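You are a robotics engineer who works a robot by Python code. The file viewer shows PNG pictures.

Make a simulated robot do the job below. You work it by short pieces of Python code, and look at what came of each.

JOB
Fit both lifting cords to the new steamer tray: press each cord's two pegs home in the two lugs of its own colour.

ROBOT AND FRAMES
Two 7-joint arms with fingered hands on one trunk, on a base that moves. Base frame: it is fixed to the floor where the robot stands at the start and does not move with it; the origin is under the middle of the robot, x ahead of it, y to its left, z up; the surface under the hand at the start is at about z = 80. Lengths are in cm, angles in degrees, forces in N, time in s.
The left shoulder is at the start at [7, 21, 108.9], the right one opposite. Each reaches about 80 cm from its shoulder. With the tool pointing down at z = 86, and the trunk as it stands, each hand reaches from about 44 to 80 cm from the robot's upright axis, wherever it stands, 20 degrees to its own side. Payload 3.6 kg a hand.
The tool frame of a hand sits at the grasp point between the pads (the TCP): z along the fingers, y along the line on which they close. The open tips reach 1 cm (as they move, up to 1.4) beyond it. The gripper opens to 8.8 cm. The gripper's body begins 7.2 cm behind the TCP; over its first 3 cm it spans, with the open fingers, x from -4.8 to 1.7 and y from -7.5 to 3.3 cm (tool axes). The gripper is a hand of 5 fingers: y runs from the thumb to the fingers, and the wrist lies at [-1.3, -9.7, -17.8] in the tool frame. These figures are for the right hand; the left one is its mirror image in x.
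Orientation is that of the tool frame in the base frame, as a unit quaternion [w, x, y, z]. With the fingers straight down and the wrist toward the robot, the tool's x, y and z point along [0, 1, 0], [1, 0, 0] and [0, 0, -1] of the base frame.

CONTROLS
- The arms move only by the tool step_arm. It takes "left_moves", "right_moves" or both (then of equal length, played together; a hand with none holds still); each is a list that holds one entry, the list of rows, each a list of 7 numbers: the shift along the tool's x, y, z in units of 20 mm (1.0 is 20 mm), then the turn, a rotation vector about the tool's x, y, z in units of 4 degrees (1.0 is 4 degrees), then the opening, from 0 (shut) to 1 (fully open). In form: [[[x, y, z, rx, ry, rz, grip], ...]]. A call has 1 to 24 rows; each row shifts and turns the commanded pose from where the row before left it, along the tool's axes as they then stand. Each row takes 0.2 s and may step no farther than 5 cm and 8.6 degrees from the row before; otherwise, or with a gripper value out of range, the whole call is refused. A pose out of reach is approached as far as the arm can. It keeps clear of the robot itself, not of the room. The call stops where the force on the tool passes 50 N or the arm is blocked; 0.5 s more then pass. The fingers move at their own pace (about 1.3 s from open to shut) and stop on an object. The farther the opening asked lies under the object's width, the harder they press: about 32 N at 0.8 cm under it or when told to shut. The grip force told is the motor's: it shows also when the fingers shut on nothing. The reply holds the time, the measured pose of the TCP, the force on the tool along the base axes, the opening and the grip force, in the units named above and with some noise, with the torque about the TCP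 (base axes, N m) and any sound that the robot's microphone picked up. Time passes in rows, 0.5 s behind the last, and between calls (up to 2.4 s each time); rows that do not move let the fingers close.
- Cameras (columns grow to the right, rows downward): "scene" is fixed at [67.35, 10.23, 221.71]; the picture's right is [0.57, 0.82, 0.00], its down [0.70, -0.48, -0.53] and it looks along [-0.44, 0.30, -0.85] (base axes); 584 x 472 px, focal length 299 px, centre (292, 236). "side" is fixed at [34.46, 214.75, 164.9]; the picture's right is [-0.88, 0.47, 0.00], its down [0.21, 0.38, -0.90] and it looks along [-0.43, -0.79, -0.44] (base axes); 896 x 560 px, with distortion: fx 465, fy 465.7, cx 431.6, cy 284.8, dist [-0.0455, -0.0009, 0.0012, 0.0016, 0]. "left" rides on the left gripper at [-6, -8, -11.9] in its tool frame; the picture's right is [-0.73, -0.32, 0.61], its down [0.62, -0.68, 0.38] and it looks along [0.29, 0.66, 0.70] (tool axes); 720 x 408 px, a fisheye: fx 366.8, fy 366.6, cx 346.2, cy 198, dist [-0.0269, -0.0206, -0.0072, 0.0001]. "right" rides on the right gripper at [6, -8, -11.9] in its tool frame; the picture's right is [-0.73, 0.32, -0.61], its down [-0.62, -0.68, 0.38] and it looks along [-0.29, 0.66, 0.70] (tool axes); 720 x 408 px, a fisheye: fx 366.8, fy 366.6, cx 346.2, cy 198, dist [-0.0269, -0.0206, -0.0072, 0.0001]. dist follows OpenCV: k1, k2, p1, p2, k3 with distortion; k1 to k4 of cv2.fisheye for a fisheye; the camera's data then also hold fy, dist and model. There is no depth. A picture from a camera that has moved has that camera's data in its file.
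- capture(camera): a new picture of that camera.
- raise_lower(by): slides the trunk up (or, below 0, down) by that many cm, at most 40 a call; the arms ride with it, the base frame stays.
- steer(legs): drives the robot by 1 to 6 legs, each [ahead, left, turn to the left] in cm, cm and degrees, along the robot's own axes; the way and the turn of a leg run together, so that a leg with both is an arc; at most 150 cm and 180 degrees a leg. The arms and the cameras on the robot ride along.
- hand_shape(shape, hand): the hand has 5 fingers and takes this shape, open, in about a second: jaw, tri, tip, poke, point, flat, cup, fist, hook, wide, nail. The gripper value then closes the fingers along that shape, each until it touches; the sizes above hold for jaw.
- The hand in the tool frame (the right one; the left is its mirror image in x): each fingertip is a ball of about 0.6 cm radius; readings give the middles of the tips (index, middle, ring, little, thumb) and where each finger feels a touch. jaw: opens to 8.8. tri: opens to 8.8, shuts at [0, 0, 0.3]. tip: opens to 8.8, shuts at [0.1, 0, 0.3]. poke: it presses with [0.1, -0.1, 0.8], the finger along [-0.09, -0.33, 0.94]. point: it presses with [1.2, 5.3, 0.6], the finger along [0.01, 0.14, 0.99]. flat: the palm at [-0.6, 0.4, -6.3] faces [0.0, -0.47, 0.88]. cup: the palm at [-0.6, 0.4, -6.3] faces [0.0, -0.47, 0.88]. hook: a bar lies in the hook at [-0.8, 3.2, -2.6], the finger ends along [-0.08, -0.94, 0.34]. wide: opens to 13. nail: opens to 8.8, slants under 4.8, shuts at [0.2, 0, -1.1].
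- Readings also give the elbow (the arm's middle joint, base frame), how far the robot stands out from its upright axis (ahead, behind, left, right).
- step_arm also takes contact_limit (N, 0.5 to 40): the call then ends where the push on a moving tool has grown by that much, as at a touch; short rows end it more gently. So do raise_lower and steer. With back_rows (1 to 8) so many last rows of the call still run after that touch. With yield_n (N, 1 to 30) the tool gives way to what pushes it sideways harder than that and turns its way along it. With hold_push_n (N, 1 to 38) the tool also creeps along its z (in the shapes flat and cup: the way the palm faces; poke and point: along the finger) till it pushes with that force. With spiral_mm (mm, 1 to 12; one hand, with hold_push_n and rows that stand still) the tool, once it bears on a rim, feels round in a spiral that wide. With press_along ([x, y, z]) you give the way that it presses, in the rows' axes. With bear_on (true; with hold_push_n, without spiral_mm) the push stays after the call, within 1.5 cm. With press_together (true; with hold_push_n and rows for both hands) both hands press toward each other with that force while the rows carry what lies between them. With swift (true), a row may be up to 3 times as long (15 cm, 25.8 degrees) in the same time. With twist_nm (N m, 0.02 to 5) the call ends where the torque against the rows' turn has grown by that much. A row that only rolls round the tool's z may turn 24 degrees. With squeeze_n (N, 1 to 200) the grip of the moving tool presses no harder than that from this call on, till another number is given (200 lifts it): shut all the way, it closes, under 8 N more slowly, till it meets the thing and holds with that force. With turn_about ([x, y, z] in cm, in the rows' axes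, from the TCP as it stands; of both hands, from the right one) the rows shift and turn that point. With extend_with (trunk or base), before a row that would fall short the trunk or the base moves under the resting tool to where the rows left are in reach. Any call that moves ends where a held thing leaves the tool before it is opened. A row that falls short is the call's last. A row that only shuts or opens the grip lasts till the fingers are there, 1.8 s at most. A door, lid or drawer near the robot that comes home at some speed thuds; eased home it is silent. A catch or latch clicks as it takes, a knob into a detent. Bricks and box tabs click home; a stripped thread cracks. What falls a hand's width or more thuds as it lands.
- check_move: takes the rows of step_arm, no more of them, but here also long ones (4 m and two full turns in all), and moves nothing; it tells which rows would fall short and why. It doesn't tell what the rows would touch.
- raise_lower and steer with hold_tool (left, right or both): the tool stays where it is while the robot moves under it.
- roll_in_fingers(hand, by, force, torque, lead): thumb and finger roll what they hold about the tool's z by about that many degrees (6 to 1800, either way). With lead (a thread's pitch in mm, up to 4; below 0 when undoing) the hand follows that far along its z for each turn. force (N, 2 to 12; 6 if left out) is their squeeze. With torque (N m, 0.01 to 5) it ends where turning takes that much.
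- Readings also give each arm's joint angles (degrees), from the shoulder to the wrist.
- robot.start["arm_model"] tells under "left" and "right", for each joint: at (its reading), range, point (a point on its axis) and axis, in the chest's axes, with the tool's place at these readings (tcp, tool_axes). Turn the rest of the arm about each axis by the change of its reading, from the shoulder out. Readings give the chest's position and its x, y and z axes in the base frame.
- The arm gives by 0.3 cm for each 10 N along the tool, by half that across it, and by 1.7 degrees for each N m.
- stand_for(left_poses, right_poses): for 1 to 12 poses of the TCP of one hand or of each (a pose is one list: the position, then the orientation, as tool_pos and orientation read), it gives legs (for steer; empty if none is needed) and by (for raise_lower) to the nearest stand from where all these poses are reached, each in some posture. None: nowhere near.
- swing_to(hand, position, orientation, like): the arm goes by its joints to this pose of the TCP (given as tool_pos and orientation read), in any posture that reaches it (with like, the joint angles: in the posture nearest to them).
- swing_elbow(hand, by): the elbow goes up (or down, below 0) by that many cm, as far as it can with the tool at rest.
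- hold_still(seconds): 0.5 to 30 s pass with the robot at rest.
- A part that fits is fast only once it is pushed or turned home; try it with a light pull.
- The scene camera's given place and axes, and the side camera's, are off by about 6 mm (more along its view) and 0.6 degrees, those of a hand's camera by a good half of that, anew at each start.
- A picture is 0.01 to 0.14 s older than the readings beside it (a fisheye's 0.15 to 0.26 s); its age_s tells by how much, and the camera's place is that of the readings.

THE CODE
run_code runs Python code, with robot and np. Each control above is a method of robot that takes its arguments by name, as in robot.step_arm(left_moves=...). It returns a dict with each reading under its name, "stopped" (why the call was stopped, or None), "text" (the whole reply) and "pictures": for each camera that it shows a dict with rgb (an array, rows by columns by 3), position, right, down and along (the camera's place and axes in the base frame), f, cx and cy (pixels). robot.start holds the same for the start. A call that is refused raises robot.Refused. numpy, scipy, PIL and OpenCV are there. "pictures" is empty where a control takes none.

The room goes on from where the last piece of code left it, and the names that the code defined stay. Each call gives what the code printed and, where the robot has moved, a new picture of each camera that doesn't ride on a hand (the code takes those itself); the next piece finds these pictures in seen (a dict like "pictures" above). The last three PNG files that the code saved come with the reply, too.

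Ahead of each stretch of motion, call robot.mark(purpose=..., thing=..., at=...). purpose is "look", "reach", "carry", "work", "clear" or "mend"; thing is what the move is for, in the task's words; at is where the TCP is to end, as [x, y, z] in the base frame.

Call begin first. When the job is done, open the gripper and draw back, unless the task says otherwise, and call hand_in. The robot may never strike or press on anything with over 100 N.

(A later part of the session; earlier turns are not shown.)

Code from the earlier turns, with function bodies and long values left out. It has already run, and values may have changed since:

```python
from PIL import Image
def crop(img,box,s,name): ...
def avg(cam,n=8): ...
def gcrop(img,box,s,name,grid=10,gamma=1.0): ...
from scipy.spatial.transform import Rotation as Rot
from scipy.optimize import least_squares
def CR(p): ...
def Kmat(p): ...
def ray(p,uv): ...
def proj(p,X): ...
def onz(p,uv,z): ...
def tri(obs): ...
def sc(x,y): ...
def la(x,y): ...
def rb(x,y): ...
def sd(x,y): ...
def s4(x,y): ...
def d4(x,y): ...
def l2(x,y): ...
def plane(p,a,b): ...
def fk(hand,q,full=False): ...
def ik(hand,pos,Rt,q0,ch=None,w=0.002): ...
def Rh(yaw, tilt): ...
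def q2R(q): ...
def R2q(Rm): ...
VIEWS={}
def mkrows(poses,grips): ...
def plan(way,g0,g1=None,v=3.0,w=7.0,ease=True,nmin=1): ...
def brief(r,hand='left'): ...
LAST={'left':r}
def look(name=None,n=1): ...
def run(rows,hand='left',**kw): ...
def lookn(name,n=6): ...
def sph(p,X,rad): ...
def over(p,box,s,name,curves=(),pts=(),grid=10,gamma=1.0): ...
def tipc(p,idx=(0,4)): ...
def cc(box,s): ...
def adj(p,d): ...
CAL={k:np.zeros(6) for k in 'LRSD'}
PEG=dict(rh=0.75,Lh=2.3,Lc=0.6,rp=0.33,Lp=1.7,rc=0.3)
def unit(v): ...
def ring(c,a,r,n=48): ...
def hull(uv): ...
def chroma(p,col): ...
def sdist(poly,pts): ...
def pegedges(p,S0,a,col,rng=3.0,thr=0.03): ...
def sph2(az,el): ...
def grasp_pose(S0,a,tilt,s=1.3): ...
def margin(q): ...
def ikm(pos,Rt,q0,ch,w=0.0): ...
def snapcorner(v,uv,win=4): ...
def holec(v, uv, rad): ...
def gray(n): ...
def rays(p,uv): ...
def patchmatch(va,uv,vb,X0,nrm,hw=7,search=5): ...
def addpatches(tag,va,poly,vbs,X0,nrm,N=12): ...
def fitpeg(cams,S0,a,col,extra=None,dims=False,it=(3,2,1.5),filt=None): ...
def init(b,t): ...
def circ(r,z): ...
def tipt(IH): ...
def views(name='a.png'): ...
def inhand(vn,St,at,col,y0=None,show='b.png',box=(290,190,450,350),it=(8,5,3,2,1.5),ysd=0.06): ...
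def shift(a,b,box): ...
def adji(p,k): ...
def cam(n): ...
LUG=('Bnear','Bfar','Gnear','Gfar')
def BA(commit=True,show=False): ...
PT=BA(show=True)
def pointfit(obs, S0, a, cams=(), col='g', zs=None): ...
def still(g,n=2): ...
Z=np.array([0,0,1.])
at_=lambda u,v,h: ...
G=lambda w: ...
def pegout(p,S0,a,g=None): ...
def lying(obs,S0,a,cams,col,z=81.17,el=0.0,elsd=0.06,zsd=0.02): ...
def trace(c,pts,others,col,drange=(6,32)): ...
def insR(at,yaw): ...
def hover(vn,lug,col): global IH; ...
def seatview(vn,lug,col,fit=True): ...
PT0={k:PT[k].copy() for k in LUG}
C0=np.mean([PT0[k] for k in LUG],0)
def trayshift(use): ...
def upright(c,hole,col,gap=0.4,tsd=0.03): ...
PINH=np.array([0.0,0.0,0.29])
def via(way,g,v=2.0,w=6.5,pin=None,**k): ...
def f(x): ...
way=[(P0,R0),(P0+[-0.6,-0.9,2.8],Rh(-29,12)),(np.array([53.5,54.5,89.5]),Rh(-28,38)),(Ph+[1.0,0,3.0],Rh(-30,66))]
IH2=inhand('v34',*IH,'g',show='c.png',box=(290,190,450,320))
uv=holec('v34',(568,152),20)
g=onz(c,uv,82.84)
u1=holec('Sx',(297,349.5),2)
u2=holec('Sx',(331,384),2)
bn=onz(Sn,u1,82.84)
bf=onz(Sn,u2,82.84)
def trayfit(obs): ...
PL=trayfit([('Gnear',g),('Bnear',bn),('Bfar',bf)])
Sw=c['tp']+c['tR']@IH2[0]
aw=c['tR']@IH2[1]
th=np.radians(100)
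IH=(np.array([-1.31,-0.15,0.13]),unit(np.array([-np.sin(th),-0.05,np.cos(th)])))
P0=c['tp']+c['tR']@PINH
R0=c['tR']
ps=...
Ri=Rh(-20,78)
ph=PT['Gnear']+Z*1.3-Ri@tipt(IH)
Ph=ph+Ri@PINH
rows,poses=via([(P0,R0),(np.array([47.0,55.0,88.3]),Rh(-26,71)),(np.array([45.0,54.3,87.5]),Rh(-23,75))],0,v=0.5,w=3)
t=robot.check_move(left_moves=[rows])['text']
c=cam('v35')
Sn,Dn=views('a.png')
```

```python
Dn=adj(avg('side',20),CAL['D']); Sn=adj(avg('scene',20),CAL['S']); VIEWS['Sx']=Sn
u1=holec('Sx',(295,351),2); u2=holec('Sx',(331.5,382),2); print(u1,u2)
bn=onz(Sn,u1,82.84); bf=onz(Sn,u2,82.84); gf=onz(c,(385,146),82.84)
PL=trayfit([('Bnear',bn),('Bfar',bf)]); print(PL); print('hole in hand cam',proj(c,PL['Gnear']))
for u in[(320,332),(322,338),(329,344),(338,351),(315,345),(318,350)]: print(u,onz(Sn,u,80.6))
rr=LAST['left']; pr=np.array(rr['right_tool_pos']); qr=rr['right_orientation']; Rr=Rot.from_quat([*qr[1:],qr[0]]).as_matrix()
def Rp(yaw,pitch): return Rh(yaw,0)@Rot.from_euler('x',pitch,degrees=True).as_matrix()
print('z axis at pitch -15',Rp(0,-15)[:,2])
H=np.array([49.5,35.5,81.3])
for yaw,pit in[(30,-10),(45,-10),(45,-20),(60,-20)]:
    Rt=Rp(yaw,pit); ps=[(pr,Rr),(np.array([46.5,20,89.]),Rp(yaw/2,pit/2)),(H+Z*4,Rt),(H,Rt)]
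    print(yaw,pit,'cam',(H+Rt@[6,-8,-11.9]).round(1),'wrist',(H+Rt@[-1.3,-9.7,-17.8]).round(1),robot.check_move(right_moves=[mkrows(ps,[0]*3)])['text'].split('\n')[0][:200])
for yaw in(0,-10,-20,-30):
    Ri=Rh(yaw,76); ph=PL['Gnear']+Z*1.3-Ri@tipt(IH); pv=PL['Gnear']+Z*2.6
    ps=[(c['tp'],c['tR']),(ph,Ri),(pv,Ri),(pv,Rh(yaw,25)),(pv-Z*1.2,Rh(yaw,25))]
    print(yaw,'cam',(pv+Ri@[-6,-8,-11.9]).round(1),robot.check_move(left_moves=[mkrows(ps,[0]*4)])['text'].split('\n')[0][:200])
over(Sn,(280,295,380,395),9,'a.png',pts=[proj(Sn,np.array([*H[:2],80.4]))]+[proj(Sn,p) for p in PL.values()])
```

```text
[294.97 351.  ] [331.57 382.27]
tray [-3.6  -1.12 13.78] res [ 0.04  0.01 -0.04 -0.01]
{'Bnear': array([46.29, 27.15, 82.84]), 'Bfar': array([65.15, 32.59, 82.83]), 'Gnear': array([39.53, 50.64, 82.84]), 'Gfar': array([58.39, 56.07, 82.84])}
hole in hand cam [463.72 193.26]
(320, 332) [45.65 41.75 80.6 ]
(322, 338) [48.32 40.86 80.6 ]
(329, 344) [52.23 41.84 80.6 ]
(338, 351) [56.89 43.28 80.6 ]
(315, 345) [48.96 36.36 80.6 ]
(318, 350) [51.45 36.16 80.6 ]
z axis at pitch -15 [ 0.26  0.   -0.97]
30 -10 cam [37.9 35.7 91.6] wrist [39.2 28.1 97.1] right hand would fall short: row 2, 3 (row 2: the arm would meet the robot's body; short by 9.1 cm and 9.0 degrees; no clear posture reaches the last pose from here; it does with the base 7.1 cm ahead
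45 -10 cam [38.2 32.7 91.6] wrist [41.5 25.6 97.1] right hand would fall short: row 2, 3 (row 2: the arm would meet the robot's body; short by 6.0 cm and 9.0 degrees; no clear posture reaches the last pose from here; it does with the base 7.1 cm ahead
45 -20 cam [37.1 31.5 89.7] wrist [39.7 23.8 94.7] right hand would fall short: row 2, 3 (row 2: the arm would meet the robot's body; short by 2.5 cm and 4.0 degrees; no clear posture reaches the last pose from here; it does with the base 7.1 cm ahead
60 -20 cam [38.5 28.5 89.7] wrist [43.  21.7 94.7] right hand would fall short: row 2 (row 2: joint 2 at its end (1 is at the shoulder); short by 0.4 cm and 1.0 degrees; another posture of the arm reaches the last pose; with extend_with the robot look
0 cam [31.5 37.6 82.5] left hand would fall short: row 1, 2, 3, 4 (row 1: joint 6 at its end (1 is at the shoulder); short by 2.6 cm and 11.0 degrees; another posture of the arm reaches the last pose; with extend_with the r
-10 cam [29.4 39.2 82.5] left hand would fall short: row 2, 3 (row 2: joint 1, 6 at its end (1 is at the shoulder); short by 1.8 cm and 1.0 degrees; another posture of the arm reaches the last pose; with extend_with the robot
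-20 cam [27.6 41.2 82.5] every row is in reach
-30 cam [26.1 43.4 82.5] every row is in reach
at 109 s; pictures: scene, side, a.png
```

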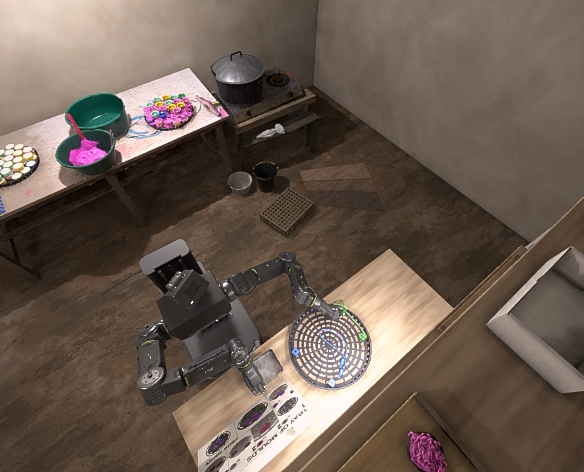

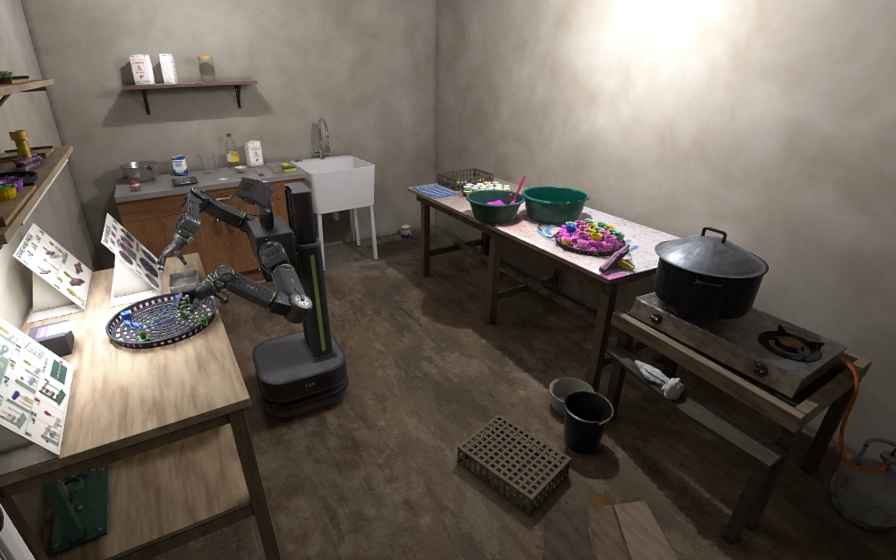

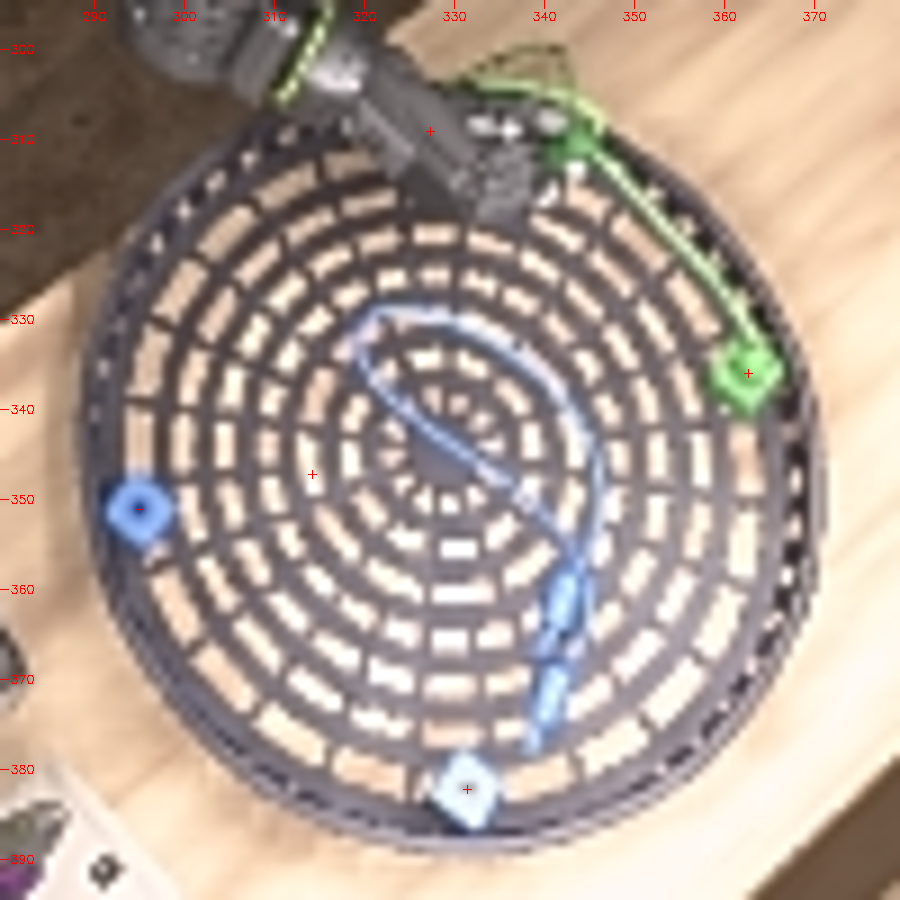

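```python
def Rq(yaw,pitch,tilt=0): return Rh(yaw,tilt)@Rot.from_euler('x',pitch,degrees=True).as_matrix()
for Hxy in[(52,34),(53,31),(55,33)]:
  H=np.array([*Hxy,81.3])
  for yaw,pit,tl in[(30,-20,0),(45,-20,0),(45,-28,0),(60,-28,0),(30,-20,15),(45,-20,15),(45,-20,-15),(60,-20,-15)]:
    Rt=Rq(yaw,pit,tl); ps=[(pr,Rr),(np.array([47.5,19,88.5]),Rq(yaw/2,pit*0.7,tl/2)),(H+Z*4+[-1.5,-3,0],Rt),(H,Rt)]
    print(Hxy,yaw,pit,tl,'cam',(H+Rt@[6,-8,-11.9]).round(0),'wr',(H+Rt@[-1.3,-9.7,-17.8]).round(0),robot.check_move(right_moves=[mkrows(ps,[0]*3)])['text'].split('\n')[0][:130].replace('right hand would fall short:',''))
```

```text
(52, 34) 30 -20 0 cam [39. 33. 90.] wr [39. 25. 95.]  row 3 (row 3: the arm would meet the robot's body; short by 4.8 cm and 0.0 degrees; no clear posture 
(52, 34) 45 -20 0 cam [40. 30. 90.] wr [42. 22. 95.]  row 3 (row 3: joint 2 at its end (1 is at the shoulder); short by 0.7 cm and 0.0 degrees; no clear po
(52, 34) 45 -28 0 cam [39. 29. 88.] wr [41. 21. 92.] every row is in reach
(52, 34) 60 -28 0 cam [40. 26. 88.] wr [45. 19. 92.] every row is in reach
(52, 34) 30 -20 15 cam [40. 31. 91.] wr [41. 22. 94.] every row is in reach
(52, 34) 45 -20 15 cam [41. 28. 91.] wr [45. 20. 94.] every row is in reach
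(52, 34) 45 -20 -15 cam [38. 31. 88.] wr [40. 25. 95.]  row 3 (row 3: joint 2 at its end (1 is at the shoulder); short by 3.6 cm and 0.0 degrees; no clear po
(52, 34) 60 -20 -15 cam [39. 28. 88.] wr [42. 22. 95.] every row is in reach
(53, 31) 30 -20 0 cam [40. 30. 90.] wr [40. 22. 95.] every row is in reach
(53, 31) 45 -20 0 cam [41. 27. 90.] wr [43. 19. 95.] every row is in reach
(53, 31) 45 -28 0 cam [40. 26. 88.] wr [42. 18. 92.] every row is in reach
(53, 31) 60 -28 0 cam [41. 23. 88.] wr [46. 16. 92.] every row is in reach
(53, 31) 30 -20 15 cam [41. 28. 91.] wr [42. 19. 94.] every row is in reach
(53, 31) 45 -20 15 cam [42. 25. 91.] wr [46. 17. 94.] every row is in reach
(53, 31) 45 -20 -15 cam [39. 28. 88.] wr [41. 22. 95.] every row is in reach
(53, 31) 60 -20 -15 cam [40. 25. 88.] wr [43. 19. 95.] every row is in reach
(55, 33) 30 -20 0 cam [42. 32. 90.] wr [42. 24. 95.]  row 3 (row 3: joint 2 at its end (1 is at the shoulder); short by 3.8 cm and 0.0 degrees; no clear po
(55, 33) 45 -20 0 cam [43. 29. 90.] wr [45. 21. 95.]  row 3 (row 3: joint 2 at its end (1 is at the shoulder); short by 0.7 cm and 0.0 degrees; no clear po
(55, 33) 45 -28 0 cam [42. 28. 88.] wr [44. 20. 92.] every row is in reach
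(55, 33) 60 -28 0 cam [43. 25. 88.] wr [48. 18. 92.] every row is in reach
(55, 33) 30 -20 15 cam [43. 30. 91.] wr [44. 21. 94.] every row is in reach
(55, 33) 45 -20 15 cam [44. 27. 91.] wr [48. 19. 94.] every row is in reach
(55, 33) 45 -20 -15 cam [41. 30. 88.] wr [43. 24. 95.]  row 3 (row 3: joint 2 at its end (1 is at the shoulder); short by 3.2 cm and 0.0 degrees; no clear po
(55, 33) 60 -20 -15 cam [42. 27. 88.] wr [45. 21. 95.] every row is in reach
at 109 s; pictures: scene, side
```

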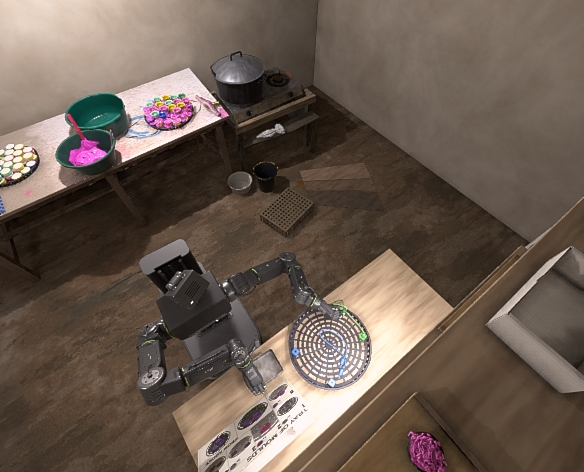

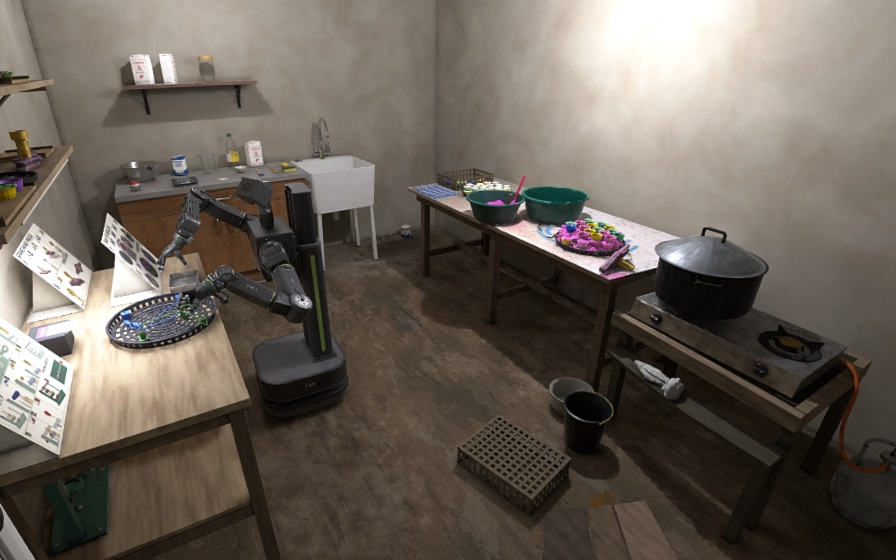

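```python
H=np.array([53.5,33,81.55]); Rt=Rq(48,-22,8)
rows,posesR=plan([(pr,Rr),(np.array([47.5,19,88.5]),Rq(24,-15,4)),(H+[-1.3,-2.6,3.8],Rt),(H,Rt)],1.0,0.0,v=3.0,w=7)
gs=np.clip(np.linspace(1,-0.5,len(rows)+1)[1:],0,1); rows=[r_[:6]+[float(g)] for r_,g in zip(rows,gs)]
t=robot.check_move(right_moves=[rows])['text']; print(len(rows),t); assert t.startswith('every')
robot.mark(purpose='reach',thing='steamer tray (hold it down)',at=[53.5,33,81.0])
r=run(rows,hand='right',squeeze_n=10)
assert not r['stopped']
robot.mark(purpose='work',thing='steamer tray (hold it down)',at=[53.5,33,81.0])
r=run(still(0,4),hand='right',hold_push_n=10,press_along=[float(x) for x in Rt.T@-Z],bear_on=True)
print(r['text'][:600]); LAST['left']=r
views('a.png')
```

```text
13 every row is in reach
right fingertips at the last pose, as now bent (base frame): [[56.4, 36.5, 83.4], [57.5, 35.6, 83.2], [58.5, 34.6, 83.2], [59.0, 33.0, 84.5], [50.2, 29.6, 79.7]]
{'stopped': None, 'clock': 112.6, 'tool_pos': [53.35, 32.66, 81.87], 'orientation': [0.006, 0.364, 0.909, 0.203], 'ft_force': [0.7, 0.2, 0.2], 'ft_torque': [0.0, 0.0, -0.02], 'gripper_width': 0.01, 'finger_force': 9.9, 'fingertips': [[0.6, 0.3, 0.37], [-1.04, 0.23, 0.28], [-2.33, 0.36, 0.05], [-3.62, 0.42, -0.97], [-0.12, -0.17, 0.18]], 'joint angles': [100.7, -18.5, -94.0, 57.1, 68.8, -36.6, 49.1], 'elbow': [34.95, -8.44, 94.08], "right joints allow a turn about the tool's z of": [20.0, -10.0]}
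  >> right joints allow a turn about the tool's z of: [20.0, -10.0]
{'stopped': None, 'clock': 113.8, 'tool_pos': [53.21, 32.69, 81.3], 'orientation': [0.008, 0.363, 0.909, 0.205], 'ft_force': [-0.5, 0.8, 10.8], 'mean force': [-0.49, 0.77, 6.37], 'still pressing with': 10, 'ft_torque': [-0.02, -0.14, 0.02], 'gripper_width': 0.01, 'finger_force': 9.5, 'fingertips': [[0.61, 0.37, 0.41], [-1.01, 0.39, 0.19], [-2.33, 0.36, 0.05], [-3.62, 0.42, -0.97], [-0.13, -0.08, 0.0]], 'touch': [None, [-1.13, 0.08, 0.77], None, None, None], 'joint angles': [100.0, -18.5, -94.3, 57.3, 67.7, -36.2, 49.9], 'elbow': [34.54, -8.48, 93.83], "right joints allow a turn about the tool's z of": [20.0, -10.0]}
  >> right joints allow a turn about the tool's z of: [20.0, -10.0]
clock: 113.8
left_tool_pos: [44.79, 53.98, 87.52]
left_orientation: [-0.34, 0.66, 0.437, 0.507]
left_ft_force: [1.2, 1.3, -1.3]
left_mean force: [0.68, -0.07, -0.15]
left_ft_torque: [-0.02, 0.01, -0.01]
left_gripper_width: 0.81
left_finger_force: 7.4
left_shape: tip
left_fingertips: [[-0.12, 1.11, 0.41], [0.74, -0.18, -4.93], [2.11, -0.39, -5.42], [3.14, -0.33, -5.93], [0.11, -1.23, 0.28]]
left_touch: [[-0.13, 0.83, 0.36], -, -, -, [0.02, -0.91, 0.24]]
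left_joint angles: [-18.5, 65.1, 43.8, 129.4, 26.3, -67.9, -33.8]
left_elbow: [5.38, 49.61, 78.15]
right_tool_pos: [53.21, 32.69, 81.3]
right_o
at 114 s; pictures: scene, side, a.png
```

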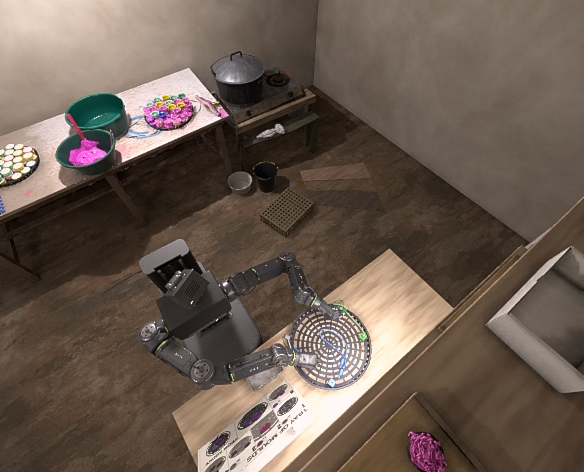

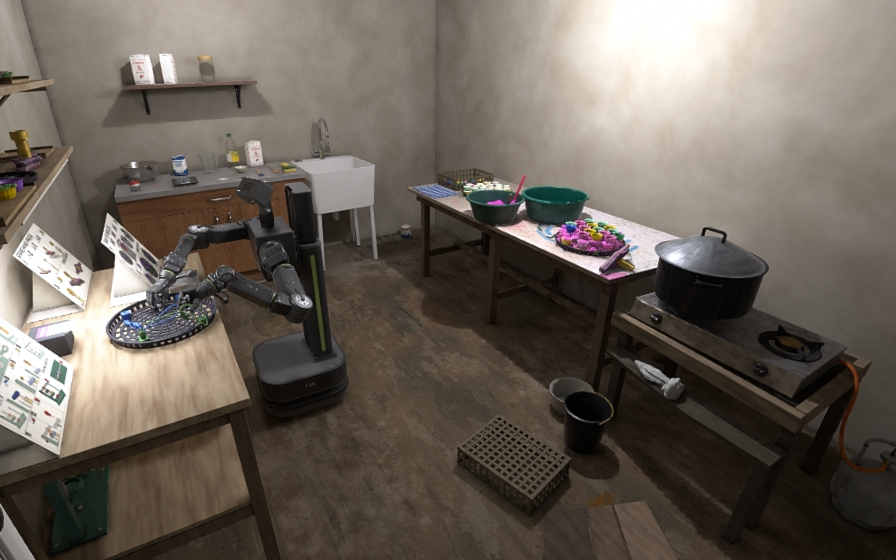

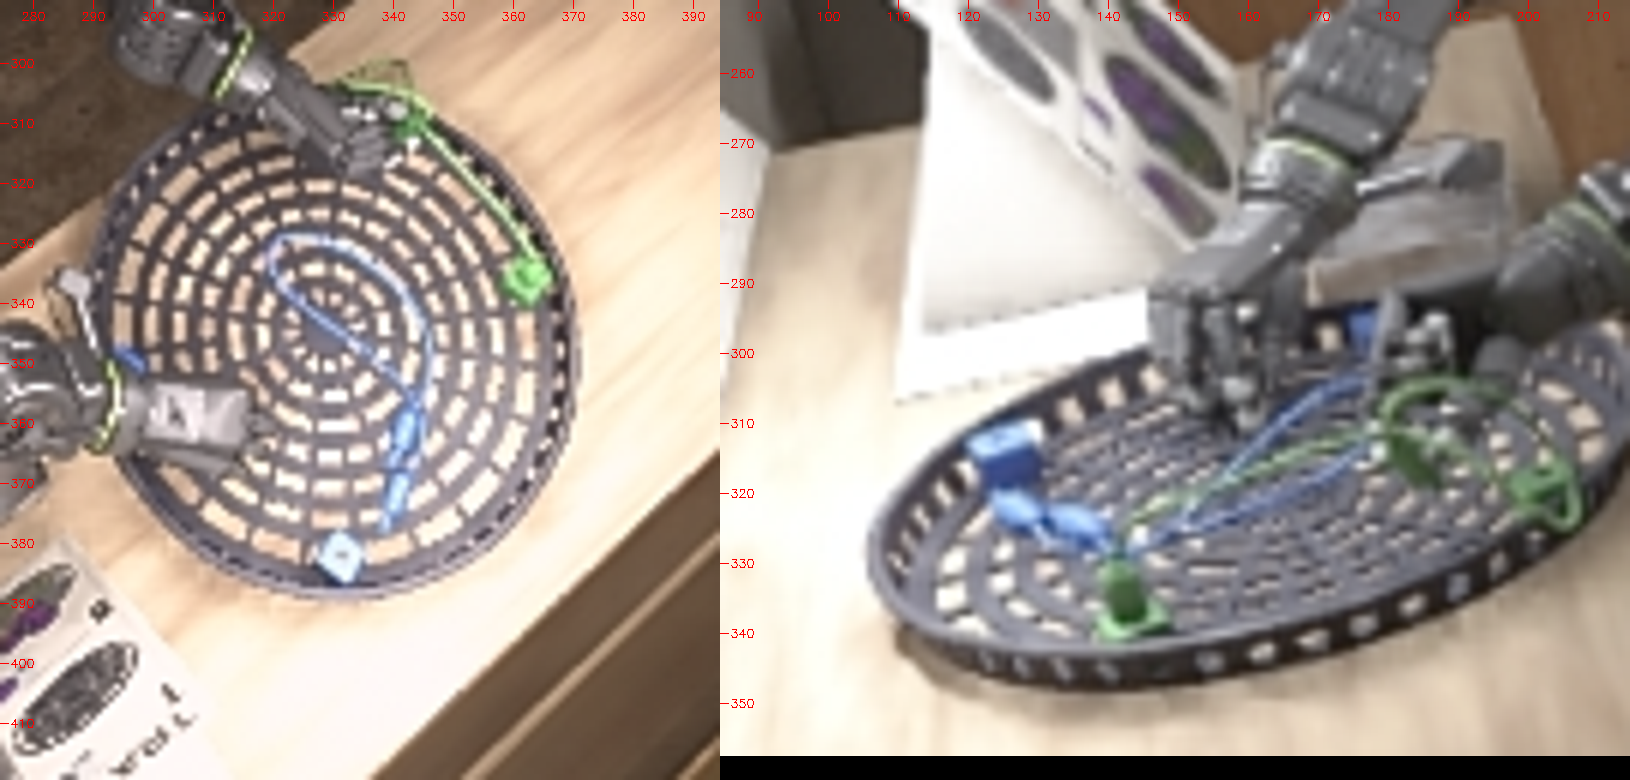

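```python
for k in PL: PT[k]=PL[k].copy()
v=lookn('v36'); c=cam('v36'); P0=c['tp']+c['tR']@PINH; R0=c['tR']
Ri=Rh(-26,77); ph=PT['Gnear']+Z*1.0-Ri@tipt(IH); Ph=ph+Ri@PINH; pv=PT['Gnear']+Z*2.6
rows,poses=via([(P0,R0),((P0+Ph)/2+Z*0.2,Rh(-25,76)),(Ph,Ri)],0,v=0.6,w=3)
ps=[poses[-1],(pv,Ri),(pv,Rh(-26,25)),(pv-Z*1.2,Rh(-26,25))]
t=robot.check_move(left_moves=[rows+mkrows(ps,[0]*3)])['text']; print(len(rows),t[:300]); assert t.startswith('every')
robot.mark(purpose='carry',thing='second peg of the green cord',at=[float(x) for x in ph])
r=run(rows+still(0,3),squeeze_n=9,contact_limit=5)
v=lookn('v37'); c=cam('v37'); print('d',np.linalg.norm(c['tips'][0]-c['tips'][4]))
over(c,(0,0,720,408),2,'b.png',pts=[proj(c,PT['Gnear'])],grid=20)
Sn,Dn=views('a.png')
Image.fromarray(robot.capture(camera='right')['pictures']['right']['rgb']).resize((1440,816)).save('c.png')
```

```text
12 every row is in reach
left fingertips at the last pose, as now bent (base frame): [[40.7, 50.3, 83.7], [38.9, 49.5, 88.9], [39.1, 50.5, 90.0], [39.5, 51.2, 90.8], [38.6, 51.5, 83.9]]
{'stopped': None, 'clock': 117.4, 'tool_pos': [40.17, 51.2, 86.57], 'orientation': [-0.329, 0.663, 0.415, 0.528], 'ft_force': [0.5, -0.1, -0.5], 'mean force': [0.81, 0.2, -0.06], 'ft_torque': [0.0, 0.03, 0.01], 'gripper_width': 0.88, 'finger_force': 8.5, 'fingertips': [[0.05, 1.08, 0.38], [0.74, -0.18, -4.93], [2.11, -0.39, -5.42], [3.14, -0.33, -5.93], [0.12, -1.17, 0.28]], 'touch': [[0.0, 0.81, 0.45], None, None, None, [0.05, -0.76, 0.28]], 'joint angles': [-23.6, 54.0, 52.5, 140.8, 28.6, -68.9, -41.6], 'elbow': [2.43, 47.03, 73.4], "left joints allow a turn about the tool's z of": [30.0, -90.0]}
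  >> left joints allow a turn about the tool's z of: [30.0, -90.0]
d 2.2533086783661043
at 117 s; pictures: scene, side, b.png, a.png, c.png
```

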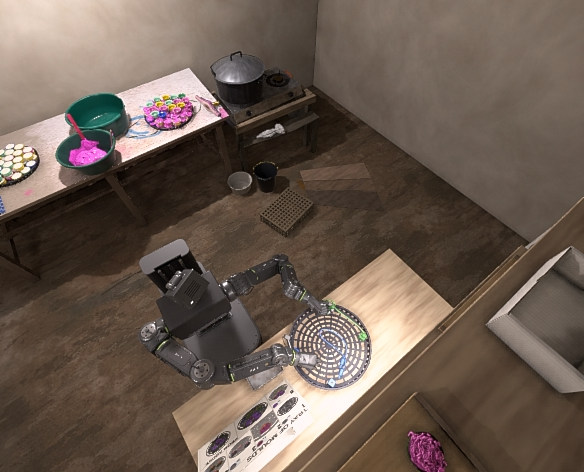

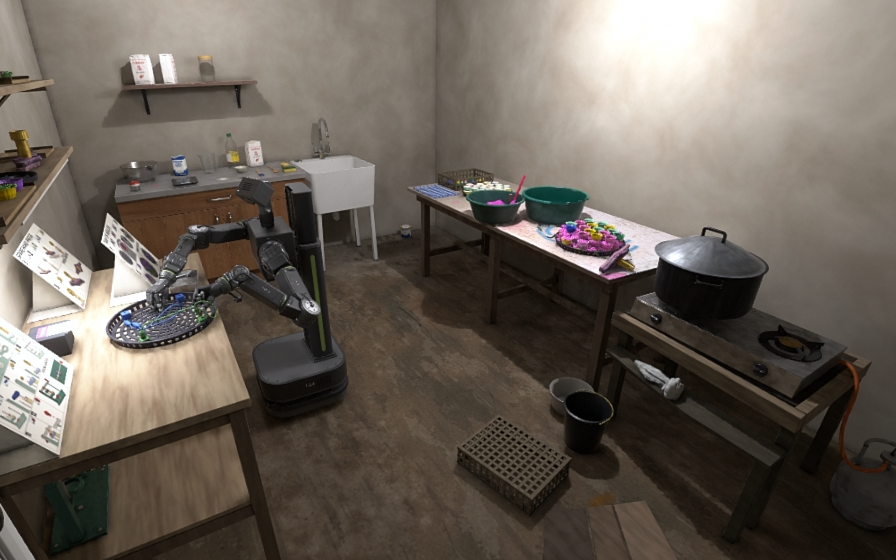

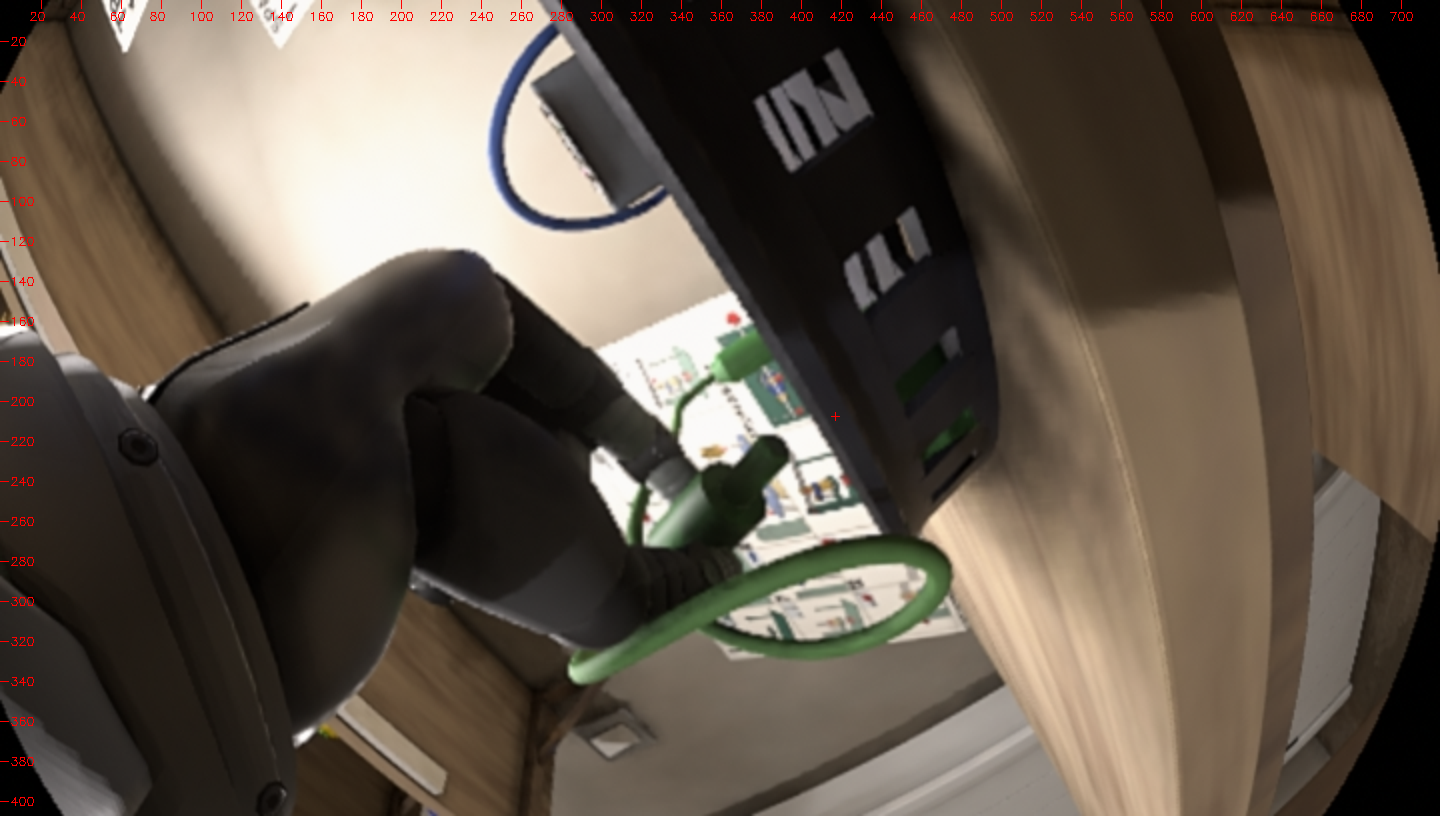

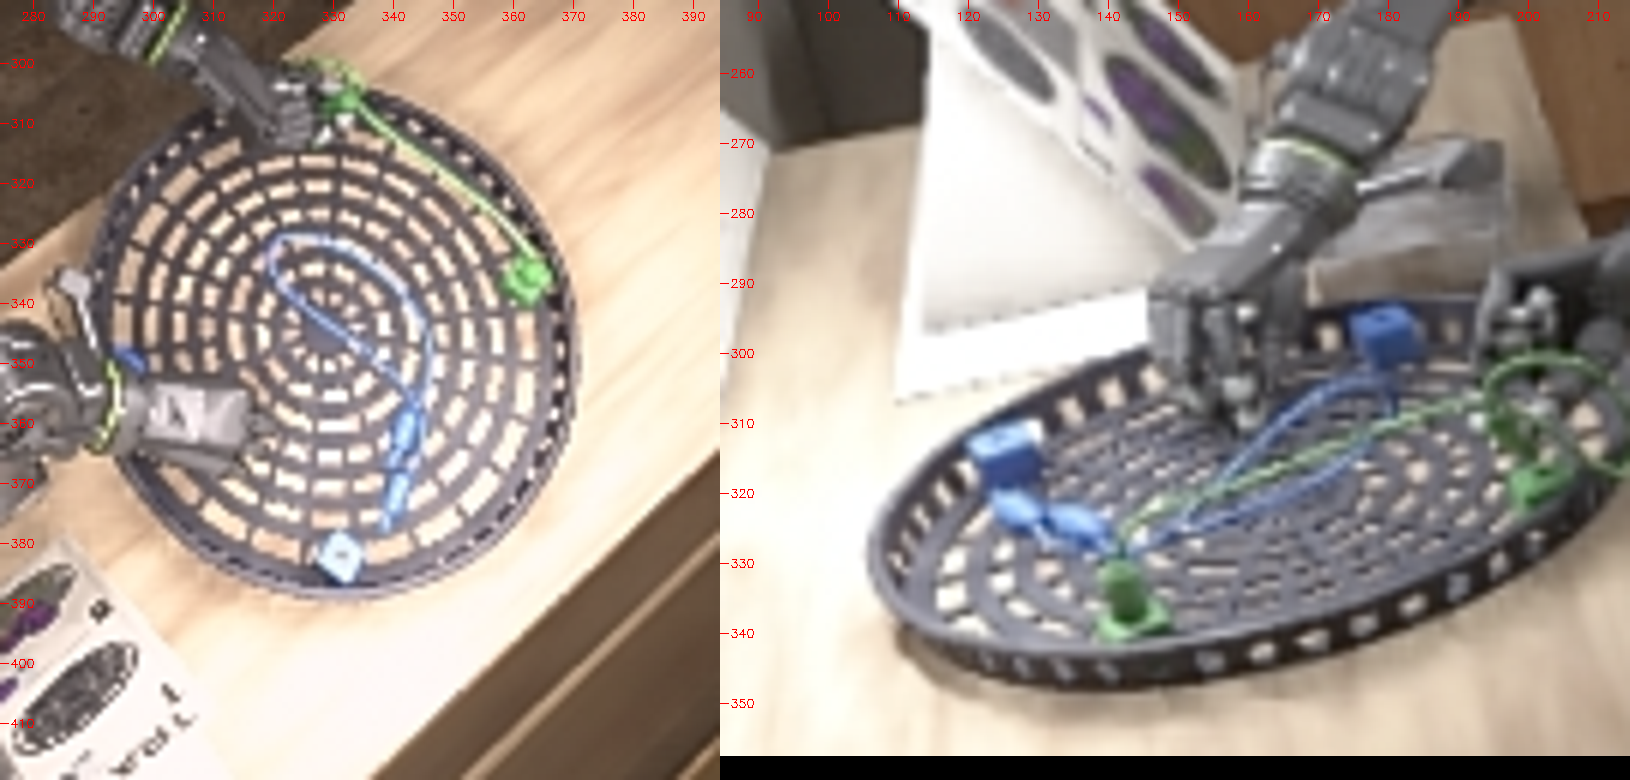

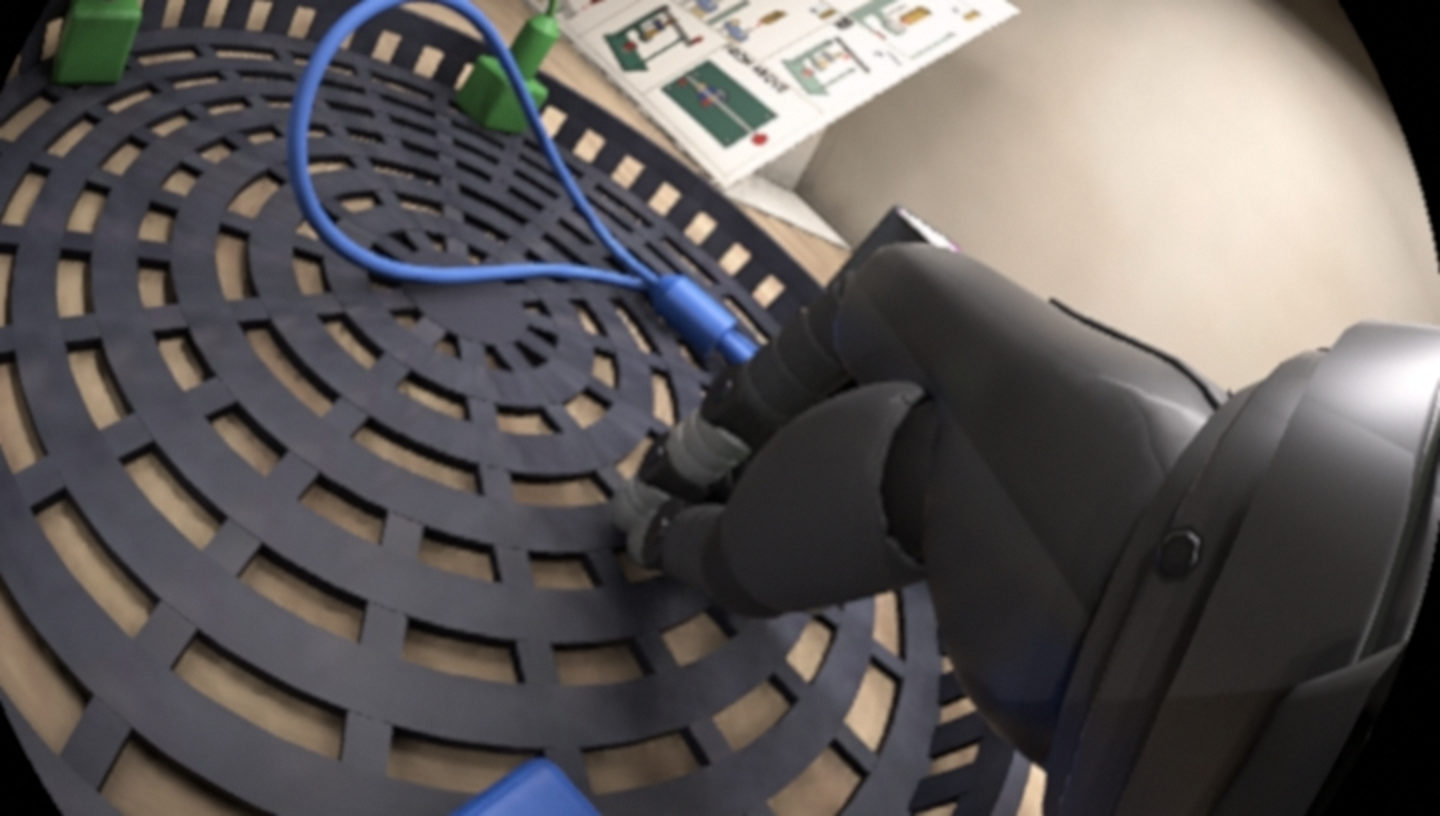

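```python
IH=inhand('v37',*IH,'g',show='c.png',box=(290,190,450,320),it=(5,3,2,1.5))
Sw=c['tp']+c['tR']@IH[0]; aw=c['tR']@IH[1]; tip=Sw+aw*PEG['Lp']; print('tip',tip,aw)
c6=cam('v36'); uv=np.array([457.3,198.3])
d=ray(c6,uv); e=PT['Gnear']-c6['position']; print('ray',d,'closest pt',c6['position']+d*(e@d),'pred',PT['Gnear'])
def cube(h,yaw,hw=1.4,ht=2.4):
    u=np.array([np.cos(np.radians(yaw)),np.sin(np.radians(yaw)),0]); w=np.cross(Z,u); cs=[h+hw*(a*u+b*w) for a,b in[(1,1),(1,-1),(-1,-1),(-1,1),(1,1)]]
    return [np.array(cs),np.array(cs)-Z*ht]+[np.array([p,p-Z*ht]) for p in cs[:4]]
ctr=np.mean([PT[k] for k in LUG],0); ang=np.degrees(np.arctan2(*(PT['Gnear']-ctr)[1::-1])); print(ang)
i1=over(c6,(410,110,520,270),6,'b.png',[proj(c6,x) for x in cube(PT['Gnear'],ang)]+[proj(c6,ring(PT['Gnear'],Z,0.5))],[uv],gamma=0.6)
Dn=adj(avg('side',30),CAL['D']); Sn=adj(avg('scene',30),CAL['S'])
i2=over(Dn,(186,298,214,326),26,'a.png',pegout(Dn,Sw,aw)+[proj(Dn,x) for x in cube(PT['Gnear'],ang)[:1]],[proj(Dn,PT['Gnear'])],gamma=0.6)
i3=over(Sn,(316,295,344,323),26,'a.png',pegout(Sn,Sw,aw)+[proj(Sn,x) for x in cube(PT['Gnear'],ang)[:1]],[proj(Sn,PT['Gnear'])],gamma=0.7)
Image.fromarray(np.hstack([i2,i3])).save('a.png')
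```

```text
fit S [39.9  51.15 85.57] a [-0.3  -0.44 -0.85] med res 0.57 96 
in hand S [-1.14 -0.14 -0.04] a [-0.94 -0.08 -0.32] theta 108.8 pinch s -1.28 off [ 0.02 -0.   -0.05] a.ax -0.063 tip [-2.66 -0.27 -0.55]
tip [39.42 50.45 84.21] [-0.3  -0.44 -0.85]
ray [ 0.81  0.57 -0.16] closest pt [39.52 50.71 83.06] pred [39.53 50.64 82.84]
144.83139535919943
at 117 s; pictures: c.png, b.png, a.png
```

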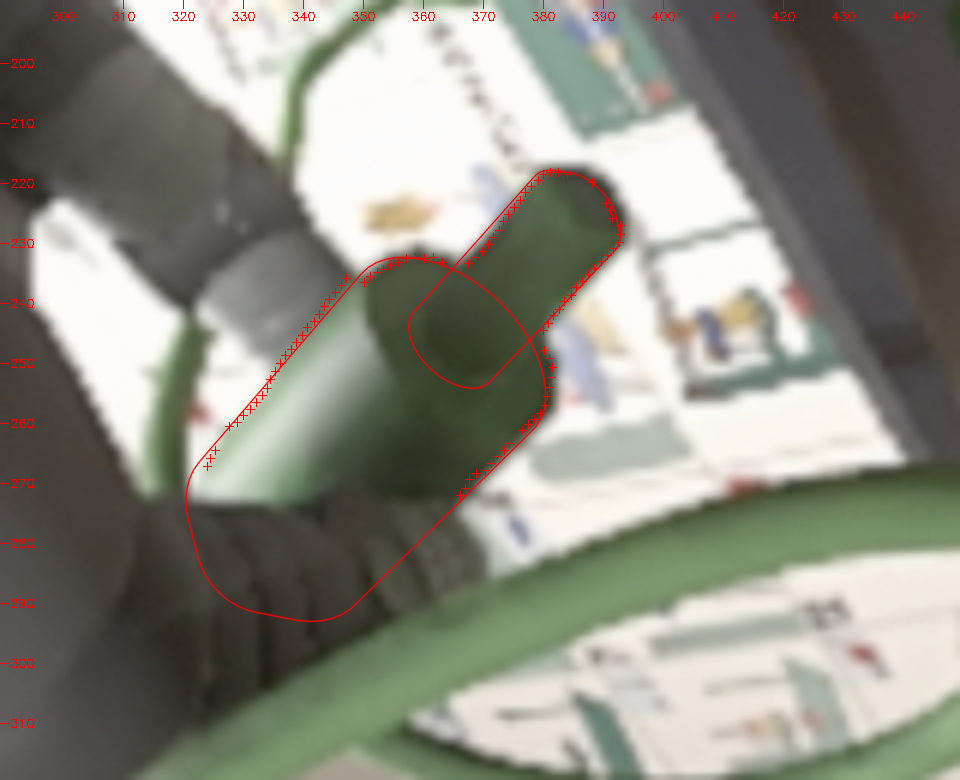

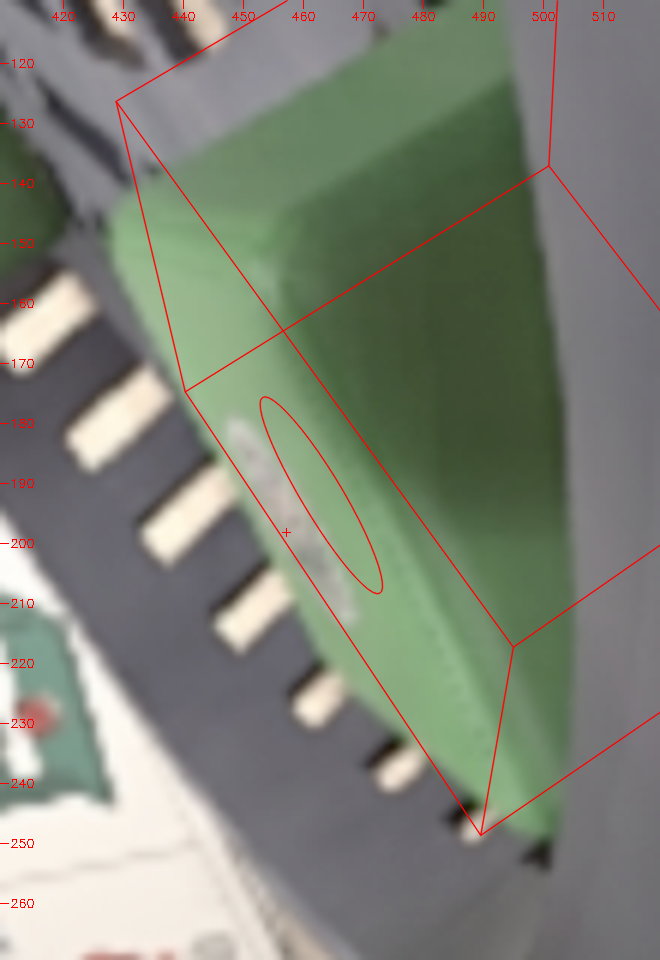

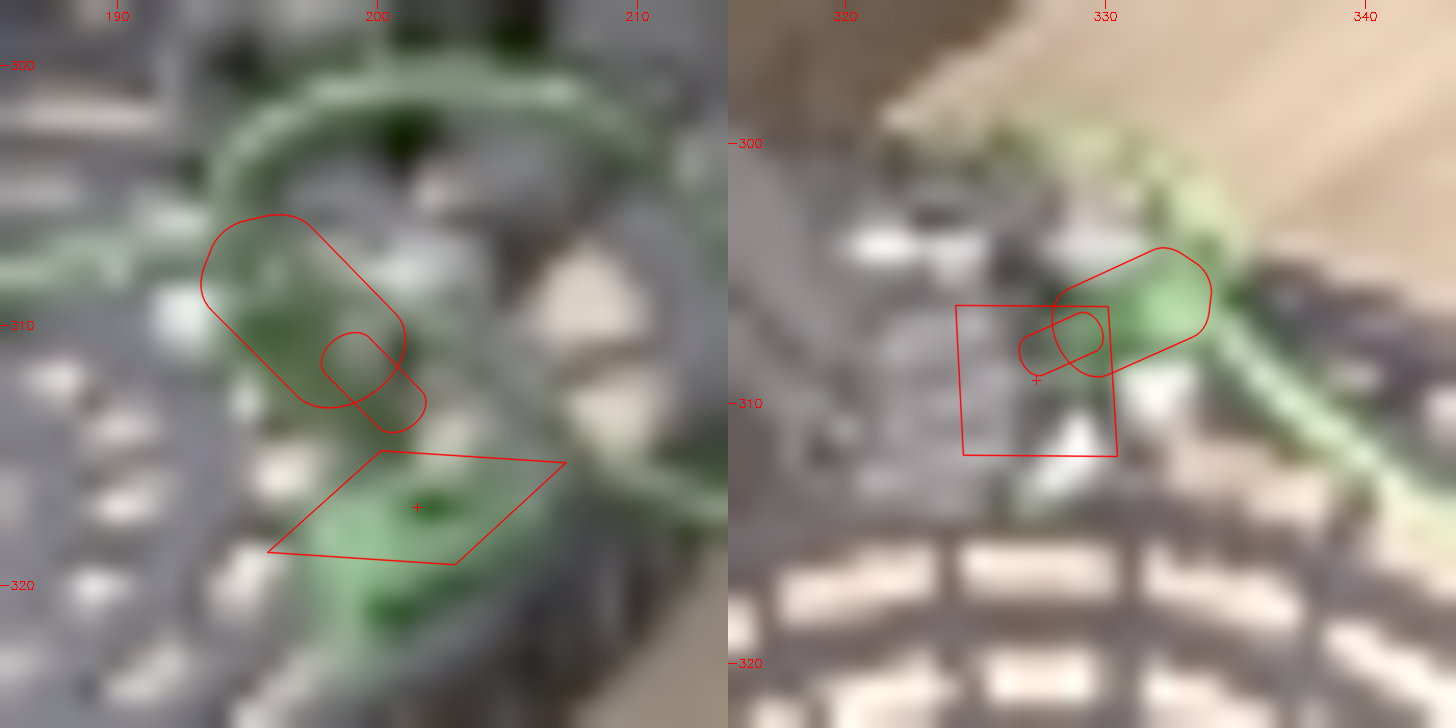

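```python
hole=np.array([39.38,50.61,83.07]); u=unit(-aw*[1,1,0])
dT=hole+u*0.1-tip; print(dT)
p0=c['tp']; R0=c['tR']; ps=[(p0,R0),(p0+dT*[1,1,0.45],R0),(p0+dT*[1,1,0.75],R0),(p0+dT,R0),(p0+dT-Z*0.15,R0),(p0+dT-Z*0.3,R0)]
rows=mkrows(ps,[0]*5)
t=robot.check_move(left_moves=[rows])['text']; assert t.startswith('every')
robot.mark(purpose='work',thing='second peg of the green cord into the near green lug',at=[float(x) for x in ps[-1][0]])
r=run(rows+still(0,2),contact_limit=2.5,squeeze_n=6)
def gview(name,fit=True):
    global IH,c,tip,aw,Sw
    v=lookn(name); c=cam(name); print('tp',c['tp'],'d',np.linalg.norm(c['tips'][0]-c['tips'][4]).round(2))
    if fit: IH=inhand(name,*IH,'g',show='c.png',box=(290,190,450,320),it=(5,3,2,1.5))
    Sw=c['tp']+c['tR']@IH[0]; aw=c['tR']@IH[1]; tip=Sw+aw*PEG['Lp']; print('tip-hole',tip-hole,aw)
    Dn=adj(avg('side',30),CAL['D']); Sn=adj(avg('scene',20),CAL['S'])
    i1=over(Dn,(188,300,214,326),24,'a.png',gamma=0.6)
    i2=over(Dn,(188,300,214,326),24,'a.png',pegout(Dn,Sw,aw),[proj(Dn,hole)],gamma=0.6)
    Image.fromarray(np.hstack([i1,i2])).save('a.png')
gview('v38')
```

```text
[ 0.02  0.25 -1.14]
{'stopped': "stopped in row 4 (left hand): the force on the tool changed by as much as was asked; the commanded pose now lies on the row's line, as far along as the tool got", 'clock': 118.8, 'tool_pos': [40.24, 51.68, 85.7], 'orientation': [-0.329, 0.663, 0.415, 0.528], 'ft_force': [0.3, -0.1, -0.4], 'ft_torque': [-0.02, 0.0, 0.01], 'gripper_width': 0.72, 'finger_force': 5.8, 'fingertips': [[0.03, 1.21, 0.33], [0.74, -0.18, -4.93], [2.11, -0.39, -5.42], [3.14, -0.33, -5.93], [0.08, -1.28, 0.34]], 'touch': [[0.07, 0.81, 0.43], None, None, None, [0.15, -0.76, 0.27]], 'joint angles': [-24.2, 52.5, 51.6, 140.4, 27.4, -67.2, -42.1], 'elbow': [1.61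, 46.79, 72.9], "left joints allow a turn about the tool's z of": [40.0, -80.0]}
  >> left joints allow a turn about the tool's z of: [40.0, -80.0]
  >> stopped in row 4 (left hand): the force on the tool changed by as much as was asked; the commanded pose now lies on the row's line, as far along as the tool got
tp [40.29 51.65 85.53] d 2.49
fit S [40.03 51.34 84.41] a [-0.3  -0.51 -0.81] med res 0.42 73 
in hand S [-1.18 -0.1  -0.14] a [-0.92 -0.04 -0.4 ] theta 113.5 pinch s -1.32 off [ 0.02  0.01 -0.05] a.ax -0.022 tip [-2.65 -0.17 -0.78]
tip-hole [ 0.17 -0.1   0.05] [-0.3  -0.51 -0.81]
at 119 s; pictures: scene, side, c.png, a.png
```

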